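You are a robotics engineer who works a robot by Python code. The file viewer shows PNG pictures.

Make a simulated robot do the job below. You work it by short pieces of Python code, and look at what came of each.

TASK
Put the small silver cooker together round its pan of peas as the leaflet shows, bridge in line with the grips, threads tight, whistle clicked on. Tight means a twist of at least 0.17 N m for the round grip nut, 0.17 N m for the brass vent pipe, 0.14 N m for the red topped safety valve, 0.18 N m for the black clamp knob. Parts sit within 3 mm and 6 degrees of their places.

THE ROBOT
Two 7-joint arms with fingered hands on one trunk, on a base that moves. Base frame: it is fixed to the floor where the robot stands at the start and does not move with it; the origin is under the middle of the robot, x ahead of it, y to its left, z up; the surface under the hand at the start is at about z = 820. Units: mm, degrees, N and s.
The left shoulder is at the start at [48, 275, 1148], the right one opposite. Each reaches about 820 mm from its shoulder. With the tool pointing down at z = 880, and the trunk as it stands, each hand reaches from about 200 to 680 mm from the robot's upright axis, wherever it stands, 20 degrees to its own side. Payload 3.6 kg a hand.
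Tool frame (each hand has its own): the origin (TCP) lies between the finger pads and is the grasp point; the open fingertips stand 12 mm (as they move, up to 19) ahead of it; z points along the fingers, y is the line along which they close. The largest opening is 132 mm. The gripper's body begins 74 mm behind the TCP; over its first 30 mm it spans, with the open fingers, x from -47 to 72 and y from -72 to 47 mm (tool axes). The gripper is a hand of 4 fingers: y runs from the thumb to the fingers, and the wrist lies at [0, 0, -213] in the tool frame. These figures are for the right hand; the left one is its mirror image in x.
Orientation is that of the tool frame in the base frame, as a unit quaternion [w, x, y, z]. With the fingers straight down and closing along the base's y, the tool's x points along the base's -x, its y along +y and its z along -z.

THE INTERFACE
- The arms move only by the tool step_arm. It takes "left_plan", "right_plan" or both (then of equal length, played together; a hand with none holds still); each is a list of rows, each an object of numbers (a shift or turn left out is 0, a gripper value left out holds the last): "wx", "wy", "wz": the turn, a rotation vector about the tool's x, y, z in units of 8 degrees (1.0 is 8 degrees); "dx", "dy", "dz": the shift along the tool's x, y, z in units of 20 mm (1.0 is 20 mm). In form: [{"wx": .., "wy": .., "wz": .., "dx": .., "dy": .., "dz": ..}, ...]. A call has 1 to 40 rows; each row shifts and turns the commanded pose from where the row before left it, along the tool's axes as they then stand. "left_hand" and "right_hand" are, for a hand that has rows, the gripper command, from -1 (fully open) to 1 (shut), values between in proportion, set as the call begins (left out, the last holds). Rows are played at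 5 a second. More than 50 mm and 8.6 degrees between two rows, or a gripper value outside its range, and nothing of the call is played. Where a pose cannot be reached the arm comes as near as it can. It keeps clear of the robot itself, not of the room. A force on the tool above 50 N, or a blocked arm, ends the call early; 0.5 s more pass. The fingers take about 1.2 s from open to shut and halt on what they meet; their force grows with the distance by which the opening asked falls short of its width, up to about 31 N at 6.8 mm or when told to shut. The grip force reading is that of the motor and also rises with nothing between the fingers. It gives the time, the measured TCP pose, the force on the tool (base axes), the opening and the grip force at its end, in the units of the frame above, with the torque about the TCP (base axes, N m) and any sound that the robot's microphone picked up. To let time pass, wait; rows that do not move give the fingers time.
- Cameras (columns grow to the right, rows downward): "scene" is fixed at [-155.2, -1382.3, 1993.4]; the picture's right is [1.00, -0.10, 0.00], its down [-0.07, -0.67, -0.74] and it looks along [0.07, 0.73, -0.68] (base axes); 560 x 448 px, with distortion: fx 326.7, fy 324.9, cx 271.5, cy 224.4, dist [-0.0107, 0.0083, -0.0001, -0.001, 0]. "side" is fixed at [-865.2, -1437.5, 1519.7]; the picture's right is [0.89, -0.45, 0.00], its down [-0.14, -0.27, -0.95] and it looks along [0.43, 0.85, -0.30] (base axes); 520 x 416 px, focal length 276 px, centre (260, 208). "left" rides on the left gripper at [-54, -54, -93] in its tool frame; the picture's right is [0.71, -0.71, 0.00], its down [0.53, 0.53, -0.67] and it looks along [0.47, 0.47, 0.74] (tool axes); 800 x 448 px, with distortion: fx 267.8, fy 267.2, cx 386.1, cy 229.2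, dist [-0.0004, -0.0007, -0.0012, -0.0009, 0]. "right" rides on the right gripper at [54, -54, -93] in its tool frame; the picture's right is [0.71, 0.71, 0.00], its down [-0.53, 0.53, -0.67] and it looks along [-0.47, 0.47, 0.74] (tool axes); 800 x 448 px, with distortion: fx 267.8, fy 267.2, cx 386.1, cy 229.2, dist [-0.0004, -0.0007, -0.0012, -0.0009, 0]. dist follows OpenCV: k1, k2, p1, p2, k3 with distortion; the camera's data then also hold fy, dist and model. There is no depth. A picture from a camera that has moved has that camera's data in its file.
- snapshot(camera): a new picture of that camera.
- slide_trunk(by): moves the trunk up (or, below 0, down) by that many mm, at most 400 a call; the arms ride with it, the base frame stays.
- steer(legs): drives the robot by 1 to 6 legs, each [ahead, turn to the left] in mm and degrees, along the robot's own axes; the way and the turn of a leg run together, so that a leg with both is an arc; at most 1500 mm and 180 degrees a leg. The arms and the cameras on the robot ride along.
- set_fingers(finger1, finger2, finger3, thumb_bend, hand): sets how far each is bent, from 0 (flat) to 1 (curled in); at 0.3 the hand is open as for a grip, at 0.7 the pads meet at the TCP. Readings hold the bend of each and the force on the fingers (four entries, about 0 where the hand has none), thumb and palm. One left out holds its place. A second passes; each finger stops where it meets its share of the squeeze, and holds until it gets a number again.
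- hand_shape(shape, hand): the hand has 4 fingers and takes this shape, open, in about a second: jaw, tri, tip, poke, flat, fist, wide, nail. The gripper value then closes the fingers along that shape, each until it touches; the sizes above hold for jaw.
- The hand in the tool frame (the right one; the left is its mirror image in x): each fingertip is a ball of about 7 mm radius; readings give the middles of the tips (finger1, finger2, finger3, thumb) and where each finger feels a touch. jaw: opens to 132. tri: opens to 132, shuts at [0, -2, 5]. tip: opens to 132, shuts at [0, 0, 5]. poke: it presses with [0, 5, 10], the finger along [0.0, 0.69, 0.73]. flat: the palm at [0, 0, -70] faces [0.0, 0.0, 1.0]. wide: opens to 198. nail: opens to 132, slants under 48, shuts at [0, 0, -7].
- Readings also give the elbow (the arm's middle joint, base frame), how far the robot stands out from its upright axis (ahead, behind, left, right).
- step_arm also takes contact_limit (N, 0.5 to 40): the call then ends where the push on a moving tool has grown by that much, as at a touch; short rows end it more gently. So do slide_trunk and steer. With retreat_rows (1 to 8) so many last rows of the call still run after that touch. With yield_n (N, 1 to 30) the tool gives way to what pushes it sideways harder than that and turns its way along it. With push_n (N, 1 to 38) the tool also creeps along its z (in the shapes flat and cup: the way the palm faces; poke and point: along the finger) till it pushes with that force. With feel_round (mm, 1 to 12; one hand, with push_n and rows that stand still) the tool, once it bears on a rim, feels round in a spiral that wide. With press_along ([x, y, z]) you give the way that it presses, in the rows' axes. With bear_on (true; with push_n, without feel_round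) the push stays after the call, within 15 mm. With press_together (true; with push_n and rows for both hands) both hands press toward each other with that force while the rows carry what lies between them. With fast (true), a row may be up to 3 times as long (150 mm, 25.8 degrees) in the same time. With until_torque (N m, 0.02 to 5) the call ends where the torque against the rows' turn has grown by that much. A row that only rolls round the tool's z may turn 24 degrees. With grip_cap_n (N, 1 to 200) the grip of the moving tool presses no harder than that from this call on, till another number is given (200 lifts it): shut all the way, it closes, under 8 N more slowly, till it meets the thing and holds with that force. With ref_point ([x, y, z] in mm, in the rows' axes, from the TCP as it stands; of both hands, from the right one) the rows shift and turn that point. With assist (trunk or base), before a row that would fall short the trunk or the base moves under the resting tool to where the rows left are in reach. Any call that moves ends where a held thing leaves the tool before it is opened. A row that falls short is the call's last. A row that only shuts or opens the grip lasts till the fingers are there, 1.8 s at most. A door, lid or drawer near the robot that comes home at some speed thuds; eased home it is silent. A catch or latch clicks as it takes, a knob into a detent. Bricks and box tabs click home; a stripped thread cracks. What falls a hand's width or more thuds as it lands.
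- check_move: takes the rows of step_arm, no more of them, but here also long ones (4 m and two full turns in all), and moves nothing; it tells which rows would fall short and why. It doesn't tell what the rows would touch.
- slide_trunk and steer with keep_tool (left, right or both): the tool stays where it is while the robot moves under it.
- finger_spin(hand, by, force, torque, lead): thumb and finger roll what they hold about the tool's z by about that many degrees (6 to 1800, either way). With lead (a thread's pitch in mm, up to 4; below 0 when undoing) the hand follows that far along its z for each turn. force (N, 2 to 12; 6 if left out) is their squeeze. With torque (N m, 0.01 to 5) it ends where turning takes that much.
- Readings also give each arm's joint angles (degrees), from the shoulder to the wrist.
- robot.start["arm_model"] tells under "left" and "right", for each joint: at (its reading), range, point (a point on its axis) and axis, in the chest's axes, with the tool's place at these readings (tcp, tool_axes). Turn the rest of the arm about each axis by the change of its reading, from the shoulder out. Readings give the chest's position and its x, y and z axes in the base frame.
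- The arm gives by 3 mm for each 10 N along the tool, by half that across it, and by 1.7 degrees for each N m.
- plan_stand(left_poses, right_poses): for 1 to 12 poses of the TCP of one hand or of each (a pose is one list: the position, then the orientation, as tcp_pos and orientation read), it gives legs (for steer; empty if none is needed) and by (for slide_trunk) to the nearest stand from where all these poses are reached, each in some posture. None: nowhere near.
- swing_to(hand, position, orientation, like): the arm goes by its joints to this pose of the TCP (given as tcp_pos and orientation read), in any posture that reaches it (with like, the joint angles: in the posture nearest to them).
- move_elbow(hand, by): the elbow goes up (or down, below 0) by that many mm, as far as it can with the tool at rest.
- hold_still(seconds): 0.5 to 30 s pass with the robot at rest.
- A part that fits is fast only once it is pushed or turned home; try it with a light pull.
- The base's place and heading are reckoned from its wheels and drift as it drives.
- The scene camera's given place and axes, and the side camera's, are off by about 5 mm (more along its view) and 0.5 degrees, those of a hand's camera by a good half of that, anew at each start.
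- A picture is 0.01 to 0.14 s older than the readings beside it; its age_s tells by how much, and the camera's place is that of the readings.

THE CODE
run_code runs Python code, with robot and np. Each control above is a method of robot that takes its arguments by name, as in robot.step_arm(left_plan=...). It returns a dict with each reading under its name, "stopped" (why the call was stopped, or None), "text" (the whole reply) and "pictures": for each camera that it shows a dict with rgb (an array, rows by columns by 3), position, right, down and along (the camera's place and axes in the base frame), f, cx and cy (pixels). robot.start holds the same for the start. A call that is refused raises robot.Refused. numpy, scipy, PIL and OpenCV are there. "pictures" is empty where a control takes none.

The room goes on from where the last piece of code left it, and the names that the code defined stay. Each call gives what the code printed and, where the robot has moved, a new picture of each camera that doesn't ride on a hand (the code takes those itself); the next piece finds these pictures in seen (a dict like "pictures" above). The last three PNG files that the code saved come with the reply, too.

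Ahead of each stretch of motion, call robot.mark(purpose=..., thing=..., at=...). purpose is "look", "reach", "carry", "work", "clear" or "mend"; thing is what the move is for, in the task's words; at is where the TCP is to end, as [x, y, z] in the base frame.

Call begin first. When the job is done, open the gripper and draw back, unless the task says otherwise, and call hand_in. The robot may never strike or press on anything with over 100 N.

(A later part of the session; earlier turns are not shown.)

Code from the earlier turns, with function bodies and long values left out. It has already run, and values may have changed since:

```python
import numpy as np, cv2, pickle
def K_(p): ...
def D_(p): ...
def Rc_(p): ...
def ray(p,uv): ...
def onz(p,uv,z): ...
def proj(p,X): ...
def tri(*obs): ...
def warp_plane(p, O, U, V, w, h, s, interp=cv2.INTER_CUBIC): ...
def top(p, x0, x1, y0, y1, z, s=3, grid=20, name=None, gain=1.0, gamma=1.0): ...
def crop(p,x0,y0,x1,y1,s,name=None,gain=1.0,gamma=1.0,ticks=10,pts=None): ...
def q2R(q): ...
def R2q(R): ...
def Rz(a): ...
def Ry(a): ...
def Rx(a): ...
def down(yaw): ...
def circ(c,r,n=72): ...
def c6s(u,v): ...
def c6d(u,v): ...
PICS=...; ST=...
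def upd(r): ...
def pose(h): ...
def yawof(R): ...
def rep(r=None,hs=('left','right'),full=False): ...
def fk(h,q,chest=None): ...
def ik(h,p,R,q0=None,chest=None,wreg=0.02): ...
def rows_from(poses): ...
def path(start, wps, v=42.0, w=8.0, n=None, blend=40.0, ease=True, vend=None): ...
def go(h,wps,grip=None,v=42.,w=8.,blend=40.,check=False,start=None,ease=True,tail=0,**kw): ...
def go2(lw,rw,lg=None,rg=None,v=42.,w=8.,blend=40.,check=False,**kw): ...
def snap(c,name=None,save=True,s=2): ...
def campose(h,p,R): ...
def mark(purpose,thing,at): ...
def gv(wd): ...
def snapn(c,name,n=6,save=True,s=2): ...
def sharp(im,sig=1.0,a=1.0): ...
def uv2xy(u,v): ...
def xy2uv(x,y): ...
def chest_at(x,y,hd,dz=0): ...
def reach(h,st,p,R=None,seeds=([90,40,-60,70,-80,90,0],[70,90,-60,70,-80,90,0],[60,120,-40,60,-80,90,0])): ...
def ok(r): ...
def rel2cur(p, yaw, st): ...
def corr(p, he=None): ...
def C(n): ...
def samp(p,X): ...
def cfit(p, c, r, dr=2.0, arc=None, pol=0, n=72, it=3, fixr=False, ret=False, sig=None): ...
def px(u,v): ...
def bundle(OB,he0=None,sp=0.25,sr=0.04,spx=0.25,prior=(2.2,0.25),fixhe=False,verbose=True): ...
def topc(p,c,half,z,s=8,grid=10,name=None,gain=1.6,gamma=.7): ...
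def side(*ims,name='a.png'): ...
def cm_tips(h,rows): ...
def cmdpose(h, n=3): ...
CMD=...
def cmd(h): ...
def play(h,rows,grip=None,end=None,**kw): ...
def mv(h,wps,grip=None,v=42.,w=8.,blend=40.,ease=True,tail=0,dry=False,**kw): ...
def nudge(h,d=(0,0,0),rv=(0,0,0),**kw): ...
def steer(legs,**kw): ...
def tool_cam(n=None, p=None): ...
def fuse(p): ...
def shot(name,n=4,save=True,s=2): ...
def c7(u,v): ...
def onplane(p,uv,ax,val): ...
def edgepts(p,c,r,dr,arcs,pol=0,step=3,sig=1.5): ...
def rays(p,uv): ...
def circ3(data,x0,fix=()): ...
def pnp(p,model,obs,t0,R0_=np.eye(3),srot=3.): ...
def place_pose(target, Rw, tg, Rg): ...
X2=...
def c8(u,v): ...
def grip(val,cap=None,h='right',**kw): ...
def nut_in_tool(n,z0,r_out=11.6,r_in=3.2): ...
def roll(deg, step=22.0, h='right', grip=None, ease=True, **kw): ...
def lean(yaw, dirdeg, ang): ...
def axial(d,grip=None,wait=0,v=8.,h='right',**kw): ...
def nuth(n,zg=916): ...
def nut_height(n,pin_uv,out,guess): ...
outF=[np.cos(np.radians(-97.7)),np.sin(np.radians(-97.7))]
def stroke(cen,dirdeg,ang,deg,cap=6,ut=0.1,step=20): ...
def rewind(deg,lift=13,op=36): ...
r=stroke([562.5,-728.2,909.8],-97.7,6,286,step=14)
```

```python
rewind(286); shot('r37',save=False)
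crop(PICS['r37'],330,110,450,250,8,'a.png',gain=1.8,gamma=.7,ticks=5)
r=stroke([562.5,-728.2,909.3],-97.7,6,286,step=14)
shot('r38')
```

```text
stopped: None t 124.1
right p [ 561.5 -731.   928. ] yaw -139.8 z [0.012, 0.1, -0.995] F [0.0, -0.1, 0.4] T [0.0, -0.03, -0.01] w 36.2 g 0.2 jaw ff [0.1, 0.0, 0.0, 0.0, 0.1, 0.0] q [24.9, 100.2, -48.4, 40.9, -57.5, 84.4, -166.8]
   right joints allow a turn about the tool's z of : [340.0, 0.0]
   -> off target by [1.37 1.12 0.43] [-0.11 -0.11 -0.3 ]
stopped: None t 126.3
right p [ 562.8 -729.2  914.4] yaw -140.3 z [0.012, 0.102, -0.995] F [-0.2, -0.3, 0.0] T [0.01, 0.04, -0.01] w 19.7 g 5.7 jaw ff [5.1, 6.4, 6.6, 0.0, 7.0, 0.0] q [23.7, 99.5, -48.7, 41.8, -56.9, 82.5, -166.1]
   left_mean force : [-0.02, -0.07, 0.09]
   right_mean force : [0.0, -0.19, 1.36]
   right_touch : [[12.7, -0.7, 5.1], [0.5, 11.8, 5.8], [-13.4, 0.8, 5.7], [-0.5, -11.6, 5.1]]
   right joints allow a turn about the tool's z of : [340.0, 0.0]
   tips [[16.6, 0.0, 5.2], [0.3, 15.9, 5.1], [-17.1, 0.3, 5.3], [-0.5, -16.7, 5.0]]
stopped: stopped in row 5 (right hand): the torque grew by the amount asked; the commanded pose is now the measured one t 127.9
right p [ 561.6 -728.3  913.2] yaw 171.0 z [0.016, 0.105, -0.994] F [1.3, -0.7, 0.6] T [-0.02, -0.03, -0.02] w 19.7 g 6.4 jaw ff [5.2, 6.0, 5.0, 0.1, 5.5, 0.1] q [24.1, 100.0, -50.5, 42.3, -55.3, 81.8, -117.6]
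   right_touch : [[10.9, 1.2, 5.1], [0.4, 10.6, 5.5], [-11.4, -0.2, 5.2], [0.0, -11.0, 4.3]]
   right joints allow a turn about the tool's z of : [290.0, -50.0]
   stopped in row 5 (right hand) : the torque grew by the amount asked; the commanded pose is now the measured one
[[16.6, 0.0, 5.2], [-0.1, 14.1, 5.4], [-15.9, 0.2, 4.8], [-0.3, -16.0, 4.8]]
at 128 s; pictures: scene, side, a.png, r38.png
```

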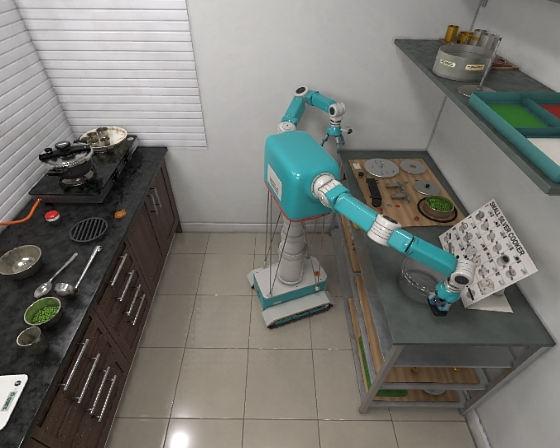

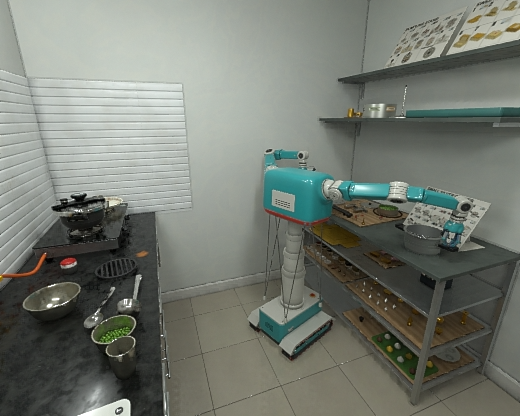

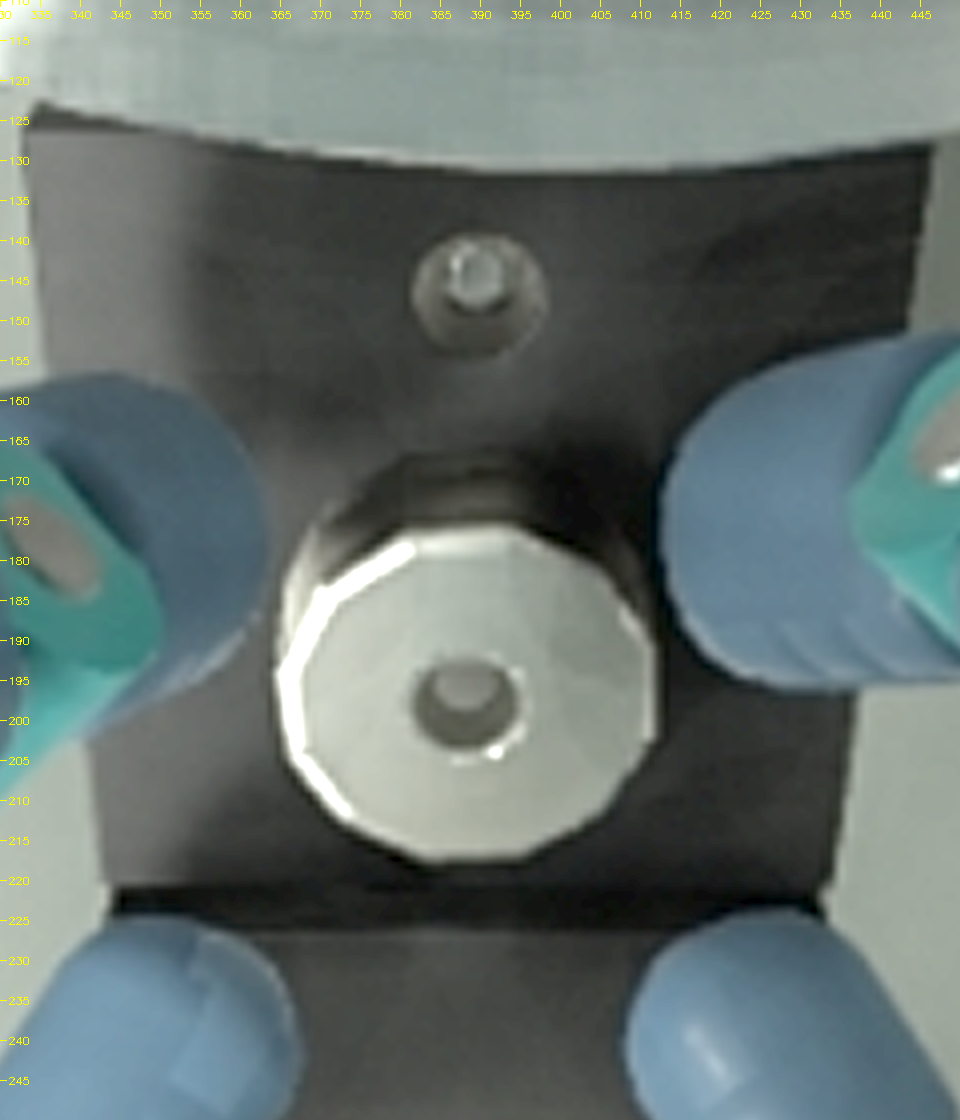

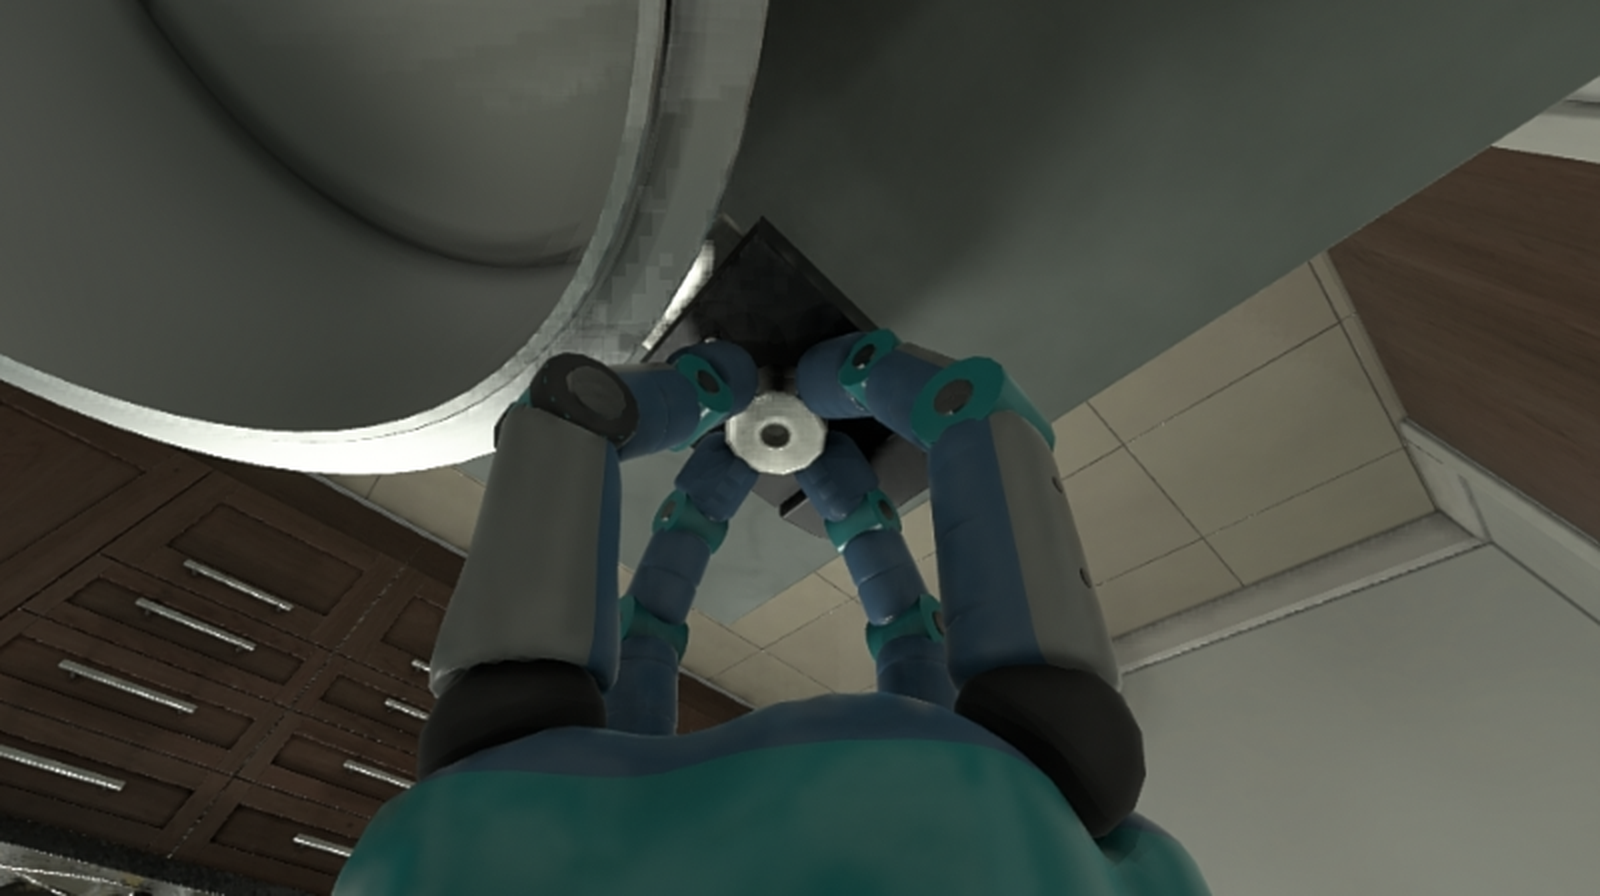

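```python
r=grip(1,10)
def tighten(target,maxdeg=60,step=4,verbose=True):
    tot=0; log=[]
    while tot<maxdeg:
        p,R=cmd('right'); r=play('right',[dict(wz=step/8.)],None,(p,R@Rz(step))); tot+=step
        z=pose('right')[1][:,2]; tq=-np.dot(ST['right_torque'],z); log.append(tq)
        extra={k:v for k,v in r.items() if 'sound' in k or 'heard' in k or 'micro' in k}
        print(tot,'yaw %.1f'%yawof(pose('right')[1]),'twist %.3f'%tq,'T',ST['right_torque'],'F',ST['right_force'],'ff',ST['right_finger forces'],r['stopped'],extra)
        if tq>=target or r['stopped']: break
    return log
log=tighten(0.24,maxdeg=32)
shot('r39')
```

```text
stopped: None t 128.5
right p [ 561.6 -728.3  913. ] yaw 170.9 z [0.016, 0.105, -0.994] F [1.7, -0.7, 0.2] T [-0.01, -0.01, 0.03] w 19.8 g 9.9 jaw ff [8.7, 9.9, 8.0, 0.0, 9.1, 0.0] q [24.1, 100.0, -50.5, 42.3, -55.3, 81.7, -117.6]
   left_mean force : [0.24, -0.13, 0.08]
   right_mean force : [1.1, -0.67, 1.29]
   right_touch : [[11.7, -0.8, 4.9], [0.6, 11.1, 5.4], [-10.9, 0.0, 4.3], [0.1, -11.1, 4.0]]
   right joints allow a turn about the tool's z of : [290.0, -50.0]
   tips [[16.0, 0.2, 3.5], [0.2, 15.2, 4.8], [-15.5, 0.0, 4.2], [0.5, -15.2, 5.1]]
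4 yaw 167.0 twist 0.132 T [-0.03, -0.02, 0.13] F [1.0, -1.3, -0.7] ff [9.2, 9.9, 8.7, 0.0, 9.2, 0.1] None {}
8 yaw 163.1 twist 0.182 T [-0.04, -0.02, 0.18] F [-1.8, -1.3, -0.2] ff [8.6, 10.1, 9.4, 0.0, 9.4, 0.0] None {}
12 yaw 159.1 twist 0.209 T [-0.03, 0.0, 0.21] F [-1.8, -1.0, -0.2] ff [8.8, 9.8, 9.3, 0.0, 9.6, 0.0] None {}
16 yaw 155.4 twist 0.285 T [-0.04, -0.06, 0.28] F [-2.2, 0.5, -1.1] ff [8.8, 10.0, 9.8, 0.1, 9.9, 0.0] None {}
at 131 s; pictures: scene, side, r39.png
```

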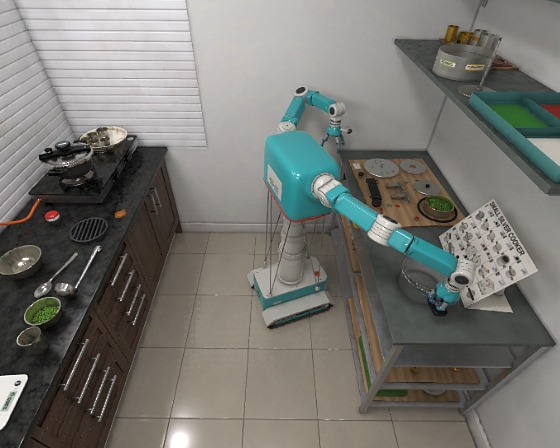

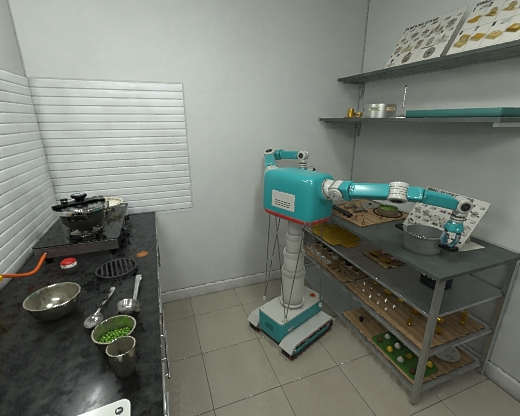

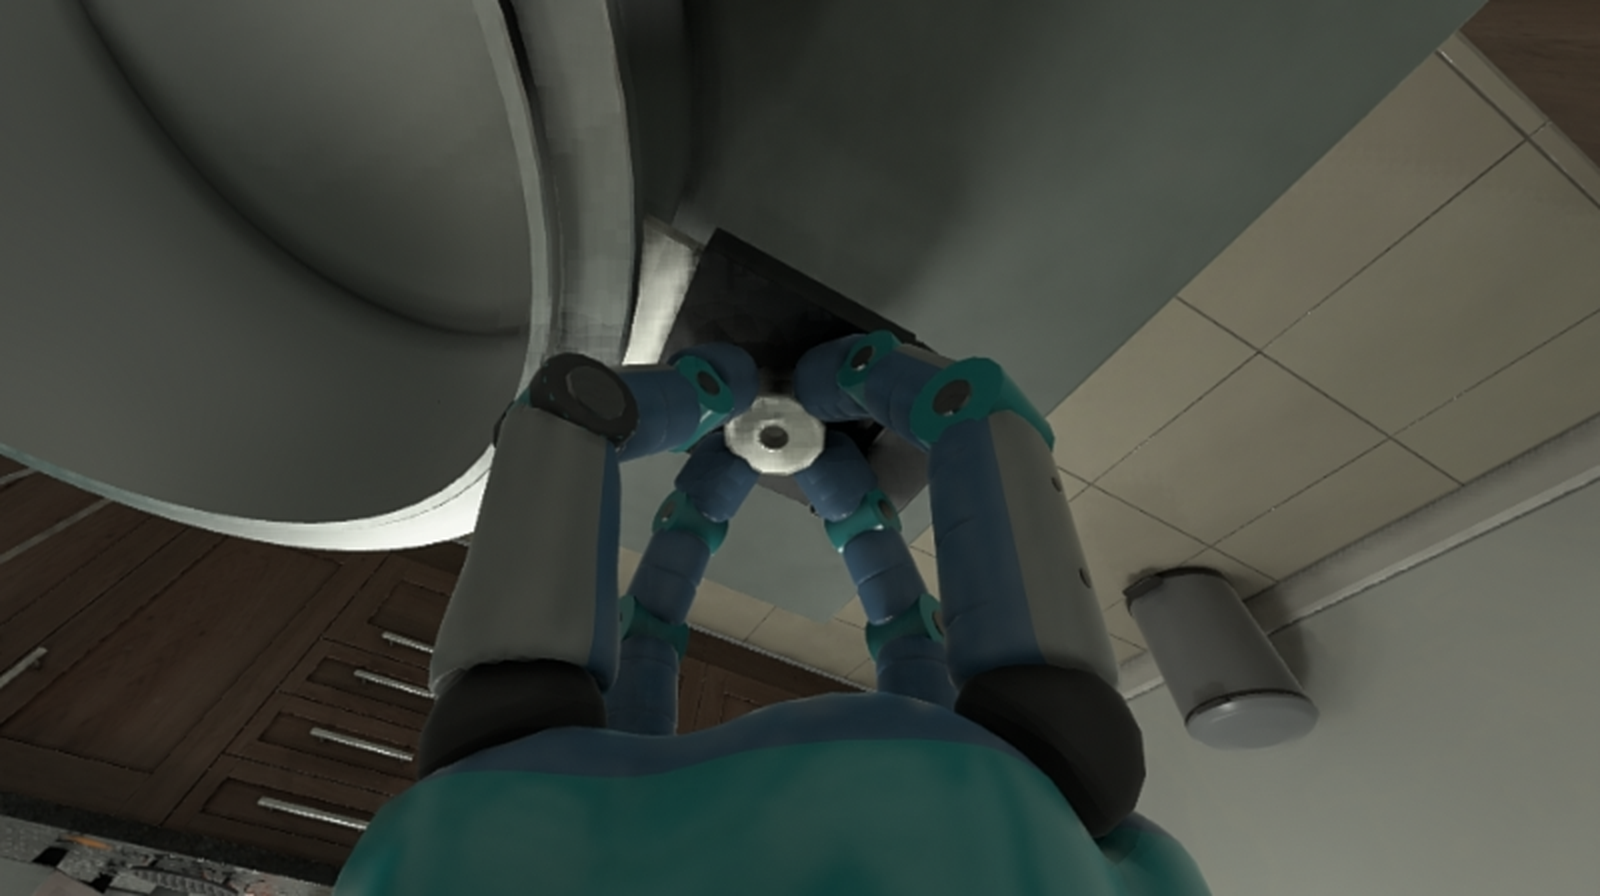

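```python
n2,e=tri((C('r2'),px(788,575)),(C('r13'),px(265,579)),(C('r14'),px(185,672)),(C('r20'),px(337,715))); print(n2,e)
mark('clear','round grip nut',[562,-733,960])
axial(-12,grip=gv(30),wait=2); print(ST['right_finger forces'],ST['right_force'])
p,R=cmd('right')
mark('reach','round grip nut',[n2[0],n2[1],895])
r=mv('right',[(p-R[:,2]*50,R@Rz(-10)),([600,-520,985],down(205)),([687,-306,975],down(250))],blend=[15,80],grip=gv(38)); rep(r,'right')
print(ST['stands out'],ST['right_elbow'])
```

```text
[832.86 163.45 841.77] [0.36, 0.45, 0.99, 1.09]
[0.1, 0.1, 0.0, 0.0, 0.0, 0.0] [-1.0, -0.2, -0.2]
   -> off target by [-1.6  0.3  1.1] [0.   0.   0.05]
stopped: None t 136.3
right p [ 685.4 -305.7  976.1] yaw -110.0 z [0.0, 0.0, -1.0] F [0.2, -0.4, 0.4] T [-0.01, -0.01, 0.0] w 36.5 g 0.1 jaw ff [0.0, 0.1, 0.1, 0.0, 0.1, 0.0] q [59.0, 73.3, -39.8, 92.3, -92.2, 103.4, -115.6]
   right joints allow a turn about the tool's z of : [290.0, -50.0]
[530.0, 261.0, 567.0, 610.0] [464.8, -482.8, 1126.1]
at 136 s; pictures: scene, side
```

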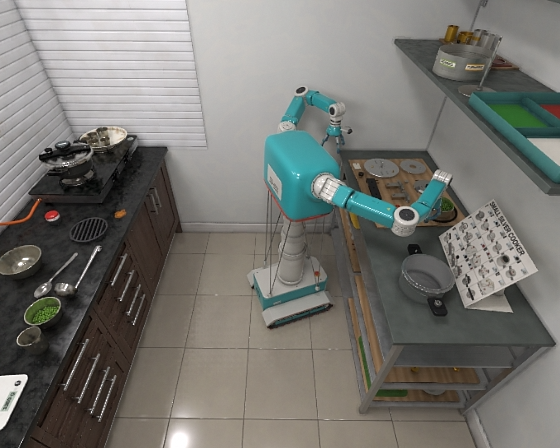

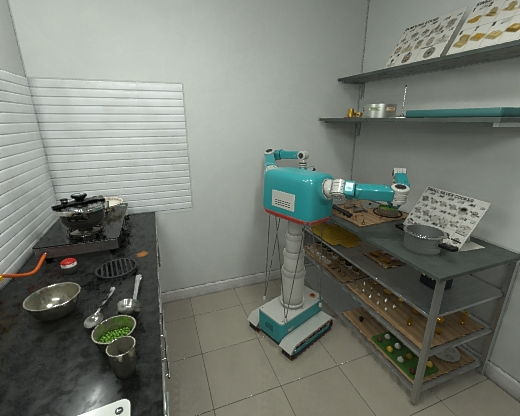

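```python
r=steer([[0,42]]); rep(r,'right')
if not r['stopped']:
    shot('r40')
    r=mv('right',[([n2[0],n2[1],935],down(290)),([n2[0],n2[1],900],down(290))],blend=20); rep(r,'right')
    shot('r41'); print(PICS['r41']['tp'][0]-CMD['right'][0])
```

```text
base [145.4, -27.8, 55.4] None
stopped: None t 138.9
right p [766.5 125.5 976.8] yaw -68.7 z [0.0, 0.0, -1.0] F [0.0, 0.1, 0.5] T [0.0, 0.0, 0.0] w 36.5 g 0.0 jaw ff [0.0, 0.0, 0.1, 0.0, 0.1, 0.0] q [59.0, 73.4, -39.8, 92.6, -92.1, 103.4, -115.3]
   -> off target by [ 0.84 -0.15  0.4 ] [-0.16 -0.03  0.2 ]
stopped: None t 140.2
right p [833.7 163.3 900.4] yaw -69.8 z [0.0, -0.003, -1.0] F [0.4, -0.5, 0.2] T [0.03, -0.04, -0.02] w 36.5 g 0.0 jaw ff [0.0, 0.0, 0.0, 0.1, 0.0, 0.0] q [61.0, 62.0, -46.4, 68.0, -101.3, 95.5, -129.5]
   right joints allow a turn about the tool's z of : [310.0, -40.0]
[0.52 0.77 0.38]
at 140 s; pictures: scene, side, r40.png, r41.png
```

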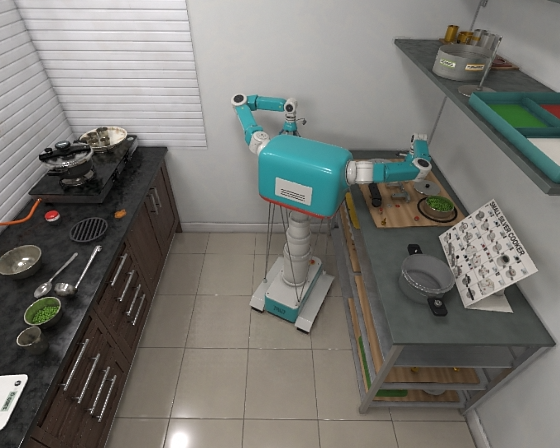

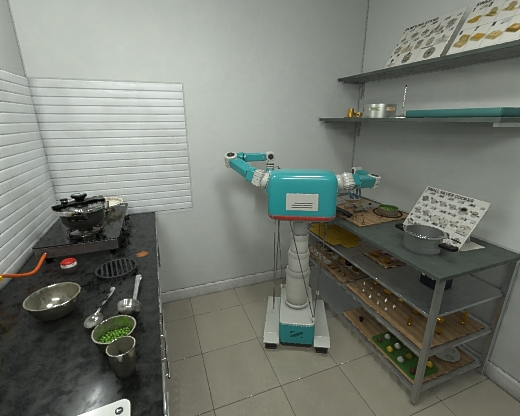

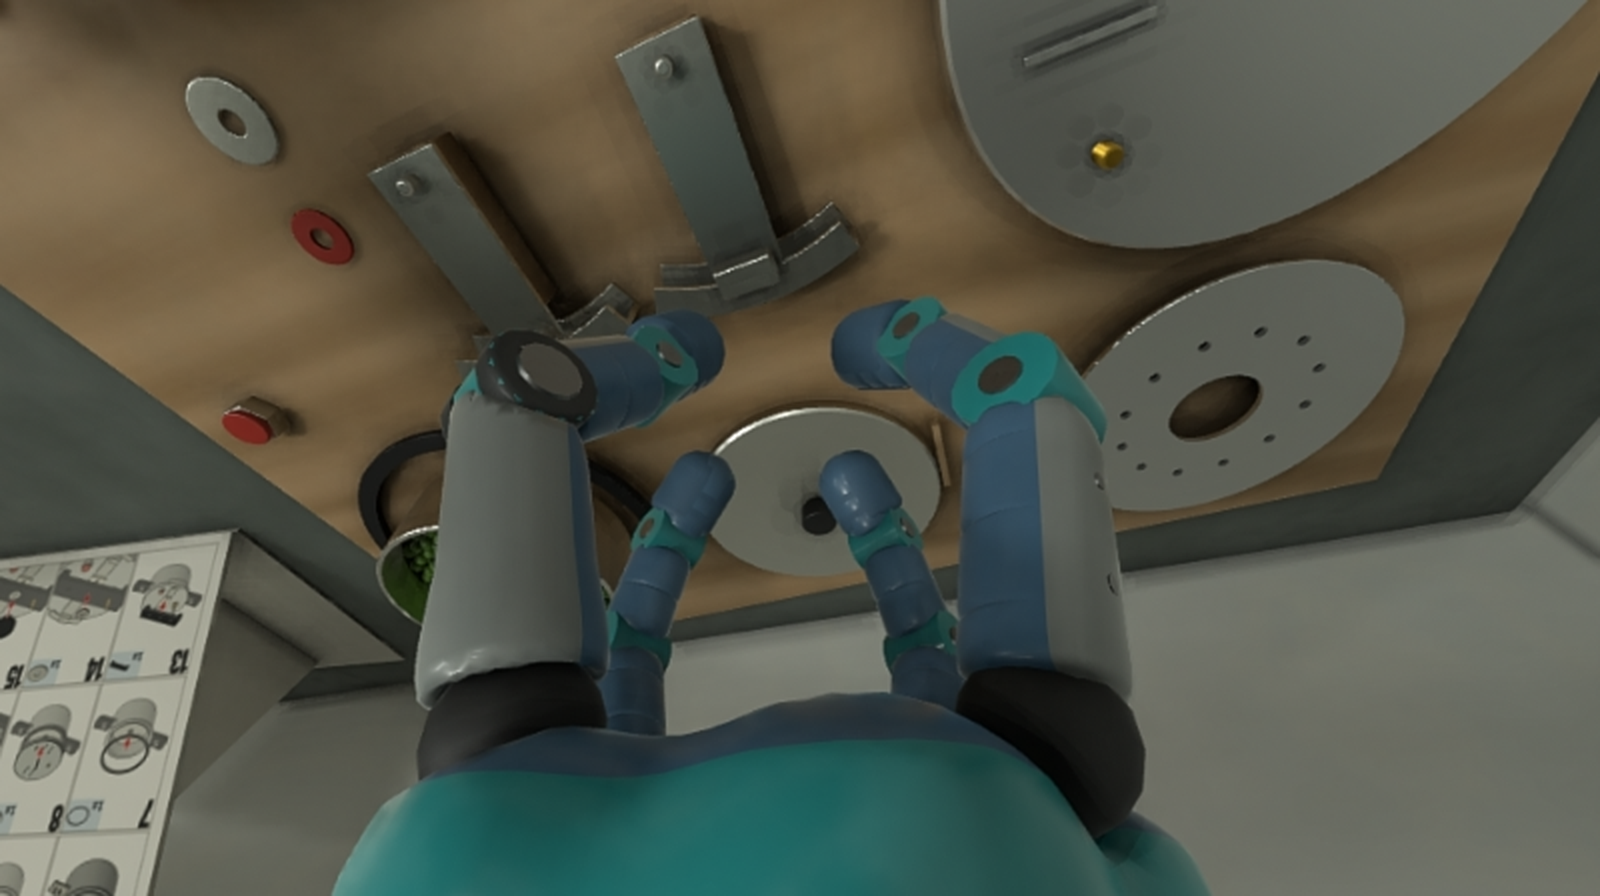

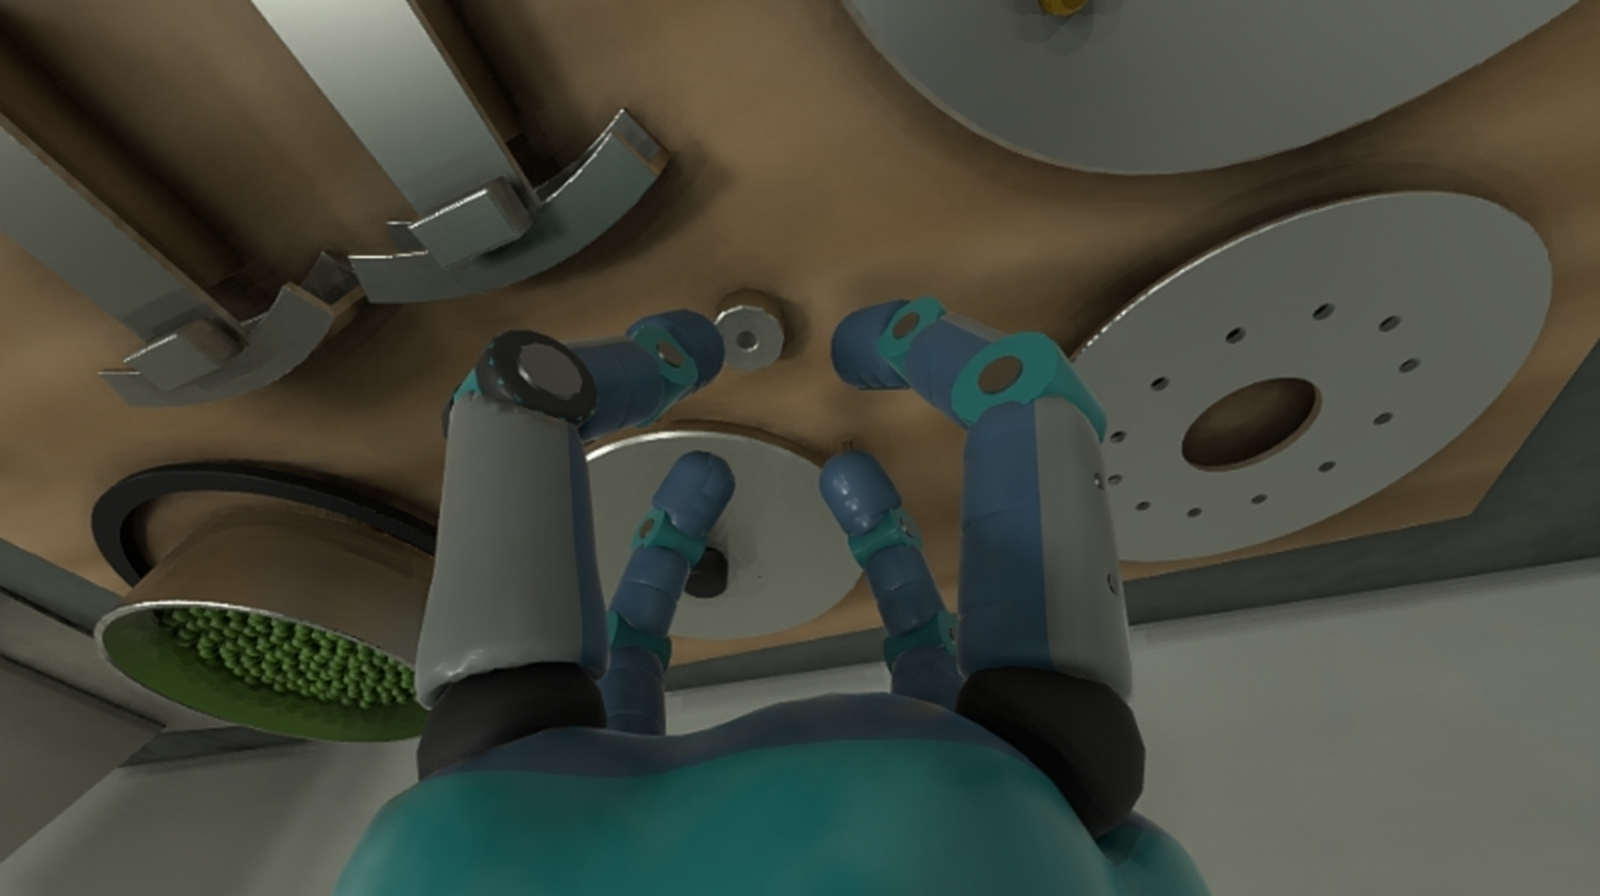

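```python
def rigid2(A,B):
    # B ~ Rz(a) A + t
    A=np.array(A)[:,:2];B=np.array(B)[:,:2];a0=A.mean(0);b0=B.mean(0);H=(A-a0).T@(B-b0);a=np.degrees(np.arctan2(H[0,1]-H[1,0],H[0,0]+H[1,1]))
    t=b0-Rz(a)[:2,:2]@a0; return a,t,np.linalg.norm((Rz(a)[:2,:2]@A.T).T+t-B,axis=1)
def app(F,p): return Rz(F[0])@np.array(p,float)+[F[1][0],F[1][1],0]
p=C('r41'); a=cfit(p,onz(p,px(747,340),842.4),3.2,dr=1.5); b=cfit(p,a['c'],11.6,dr=1.5); print(a,b)
p0=C('r40'); s_=cfit(p0,onz(p0,px(322,237),830.9),12,dr=2); w_=cfit(p0,onz(p0,px(232,121),831.7),14.3,dr=2); print(s_,w_)
F=rigid2([X2['seal'],X2['washer'],n2],[s_['c'],w_['c'],a['c']]); print(F, app(F,[117.9,-13,0]))
# trivet
for n,uv in(('r40',(1215,406)),('r41',(1251,423))):
    print(n,cfit(C(n),onz(C(n),px(*uv),840),21,dr=3))
hs=tri((C('r40'),px(1260,331)),(C('r41'),px(1323,311)));print(hs,tri((C('r40'),px(1204,346)),(C('r41'),px(1235,335))),tri((C('r40'),px(1270,438)),(C('r41'),px(1326,466))))
crop(PICS['r41'],530,85,790,290,6,'a.png',gain=1.8,gamma=.7)
crop(PICS['r41'],30,0,350,215,5,'b.png',gain=1.8,gamma=.7)
```

```text
{'c': array([836.23, 152.17, 842.4 ]), 'r': 3.1493984678042217, 'med': 0.07793087540624999, 'n': 72, 'uv': array([372.7 , 169.61])} {'c': array([836.22, 152.47, 842.4 ]), 'r': 11.665409497712899, 'med': 0.148867964265472, 'n': 56, 'uv': array([373.12, 169.43])}
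{'c': array([691.91, -58.82, 830.9 ]), 'r': 12.160191208786763, 'med': 0.1512075265013504, 'n': 72, 'uv': array([161.07, 118.44])} {'c': array([647.8, -50.1, 831.7]), 'r': 14.447383391374485, 'med': 0.08649082642609507, 'n': 72, 'uv': array([115.51,  60.66])}
(np.float64(-0.9755150578380527), array([0.63, 2.81]), array([0.14, 0.01, 0.13])) [118.29 -12.2    0.  ]
r40 {'c': array([945.46, 302.77, 840.  ]), 'r': 20.24396795363959, 'med': 0.4220283168595298, 'n': 72, 'uv': array([606.12, 203.47])}
r41 {'c': array([945.85, 302.08, 840.  ]), 'r': 20.20735546724996, 'med': 0.3971128316446251, 'n': 72, 'uv': array([622.69, 212.08])}
(array([909.46, 323.65, 833.49]), [0.32, 0.32]) (array([916.16, 304.78, 823.95]), [0.24, 0.24]) (array([985.25, 335.16, 838.28]), [0.63, 0.63])
at 140 s; pictures: a.png, b.png
```

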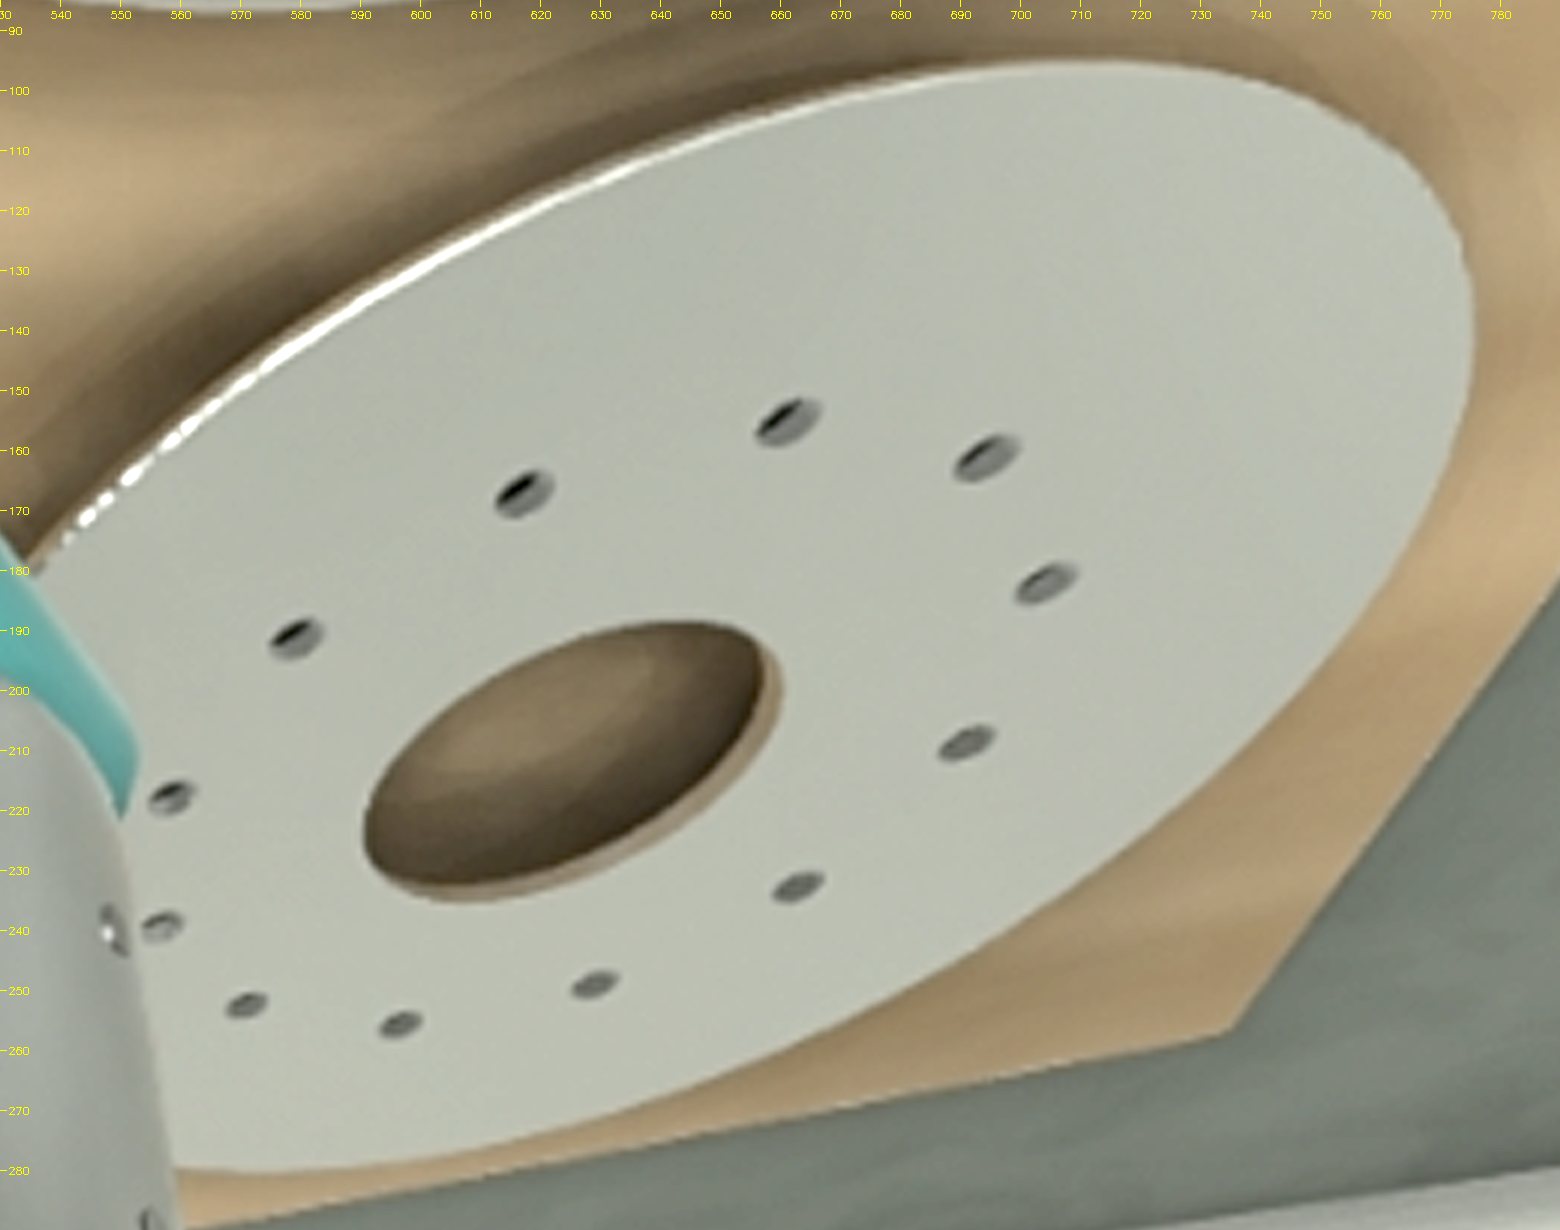

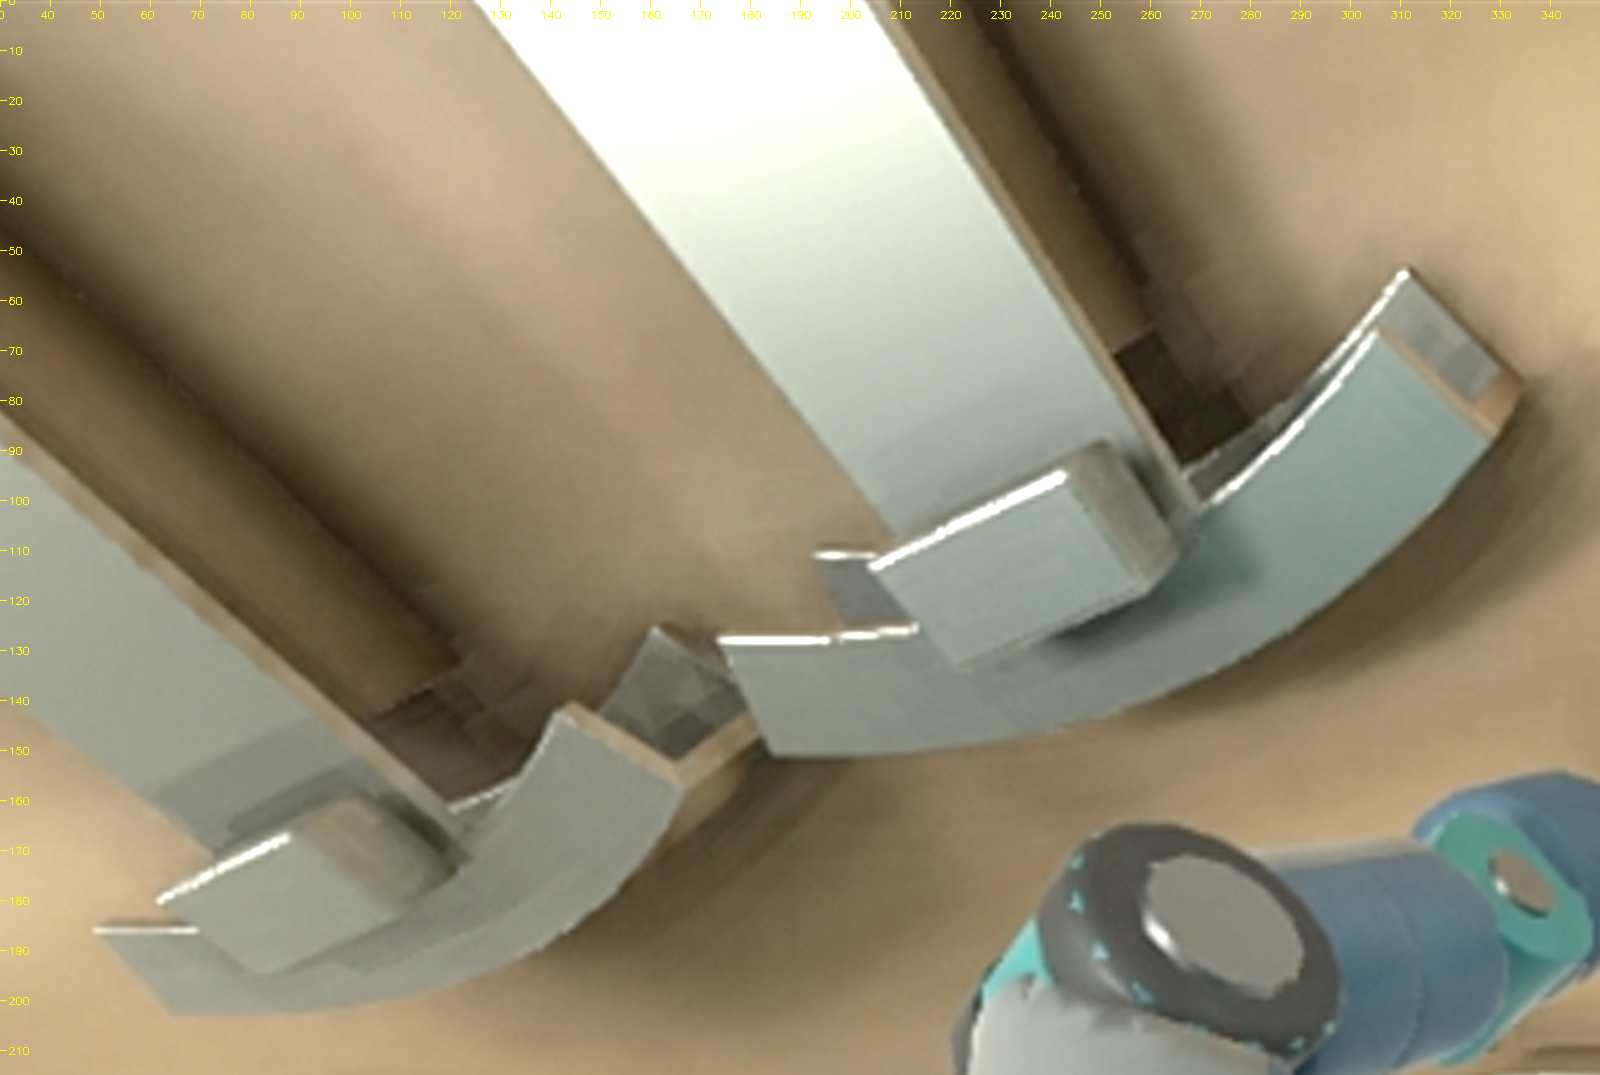

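```python
tgt=np.array([836.2-.5,152.3-.5,843.6]); mark('reach','round grip nut',tgt)
r=mv('right',[(tgt+[0,0,22],down(290)),(tgt,down(290))],v=14,blend=8); rep(r,'right')
r=grip(1,6)
shot('r42',save=False); print(nut_in_tool('r42',1.2))
```

```text
-> off target by [ 1.9 -0.5 -0.7] [-0.32 -0.06  0.2 ]
stopped: None t 141.7
right p [837.6 151.3 842.9] yaw -69.8 z [0.001, -0.006, -1.0] F [-0.1, -1.1, -0.1] T [-0.01, 0.02, 0.03] w 36.5 g 0.1 jaw ff [0.1, 0.2, 0.0, 0.0, 0.0, 0.1] q [55.4, 61.2, -47.6, 67.7, -102.7, 89.1, -130.6]
   right joints allow a turn about the tool's z of : [310.0, -40.0]
stopped: None t 143.0
right p [837.9 151.2 843.2] yaw -69.8 z [0.0, -0.003, -1.0] F [0.4, -0.3, 0.0] T [0.03, 0.0, -0.01] w 15.6 g 6.2 jaw ff [5.3, 6.4, 5.6, 0.0, 6.8, 0.1] q [55.4, 61.3, -47.6, 67.7, -102.6, 89.0, -130.6]
   left_mean force : [0.06, -0.17, 0.15]
   right_mean force : [0.03, 0.16, 0.56]
   right_touch : [[11.1, 0.1, 6.1], [0.0, 12.4, 6.1], [-10.9, -0.6, 5.8], [0.0, -10.7, 6.0]]
   right joints allow a turn about the tool's z of : [310.0, -40.0]
   tips [[16.0, 0.8, 5.9], [-0.4, 16.4, 5.7], [-14.3, 0.0, 5.7], [-0.1, -15.7, 6.0]]
({'c': array([-0.26,  0.95,  1.2 ]), 'r': 3.1625111993592627, 'med': 0.06696428556140988, 'n': 72, 'uv': array([389.22, 218.53])}, {'c': array([-0.16,  0.88,  1.2 ]), 'r': 11.605167555051182, 'med': 0.17696501787890995, 'n': 71, 'uv': array([389.28, 218.33])})
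at 143 s; pictures: scene, side
```

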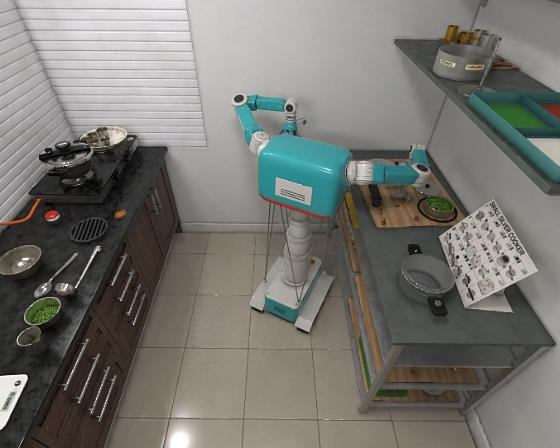

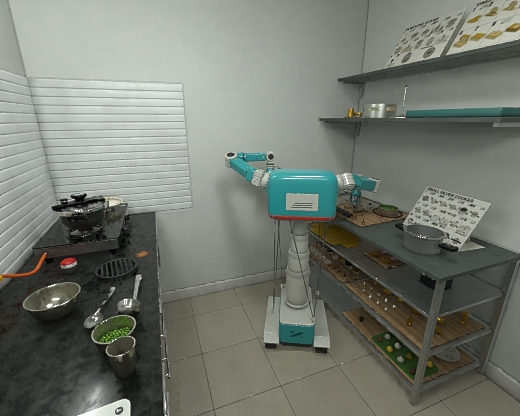

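```python
ns=np.array([597.8,-450.1,909.5]); mark('carry','round grip nut',[ns[0],ns[1],923])
W=(117.9,-13.1,14.0); pr,yr=rel2cur([ns[0],ns[1],975],280,W); print(pr,yr)
p,R=cmd('right')
r=mv('right',[(p+[0,0,70],R),(pr,down(yr))],blend=35); rep(r,'right')
r=steer([[0,-42]]); rep(r,'right')
shot('r43')
```

```text
[794.67 -38.33 975.  ] 321.4
   -> off target by [0.93 1.33 1.8 ] [0.18 0.18 0.17]
stopped: None t 145.1
right p [795.6 -37.  976.8] yaw -38.4 z [-0.003, 0.003, -1.0] F [-0.1, -0.5, -1.0] T [0.01, 0.0, 0.02] w 15.5 g 6.0 jaw ff [5.4, 6.4, 5.8, 0.1, 6.7, 0.0] q [34.2, 107.2, -35.0, 104.2, -73.8, 82.9, -162.7]
   right_touch : [[11.0, 0.3, 4.8], [0.1, 12.6, 6.1], [-11.3, -0.2, 6.0], [-0.1, -9.8, 5.5]]
   right joints allow a turn about the tool's z of : [330.0, -10.0]
base [148.8, 2.4, 14.8] None
stopped: None t 148.1
right p [ 630.1 -428.8  977.6] yaw -79.2 z [-0.003, -0.003, -1.0] F [0.7, 0.3, -1.3] T [-0.02, 0.0, 0.0] w 15.9 g 6.0 jaw ff [5.5, 7.0, 6.2, 0.0, 6.8, 0.1] q [34.3, 106.9, -34.9, 104.2, -74.3, 83.5, -162.2]
   right_touch : [[11.0, 0.4, 5.1], [0.3, 12.6, 6.3], [-11.1, 0.2, 5.0], [0.0, -10.1, 5.8]]
at 148 s; pictures: scene, side, r43.png
```

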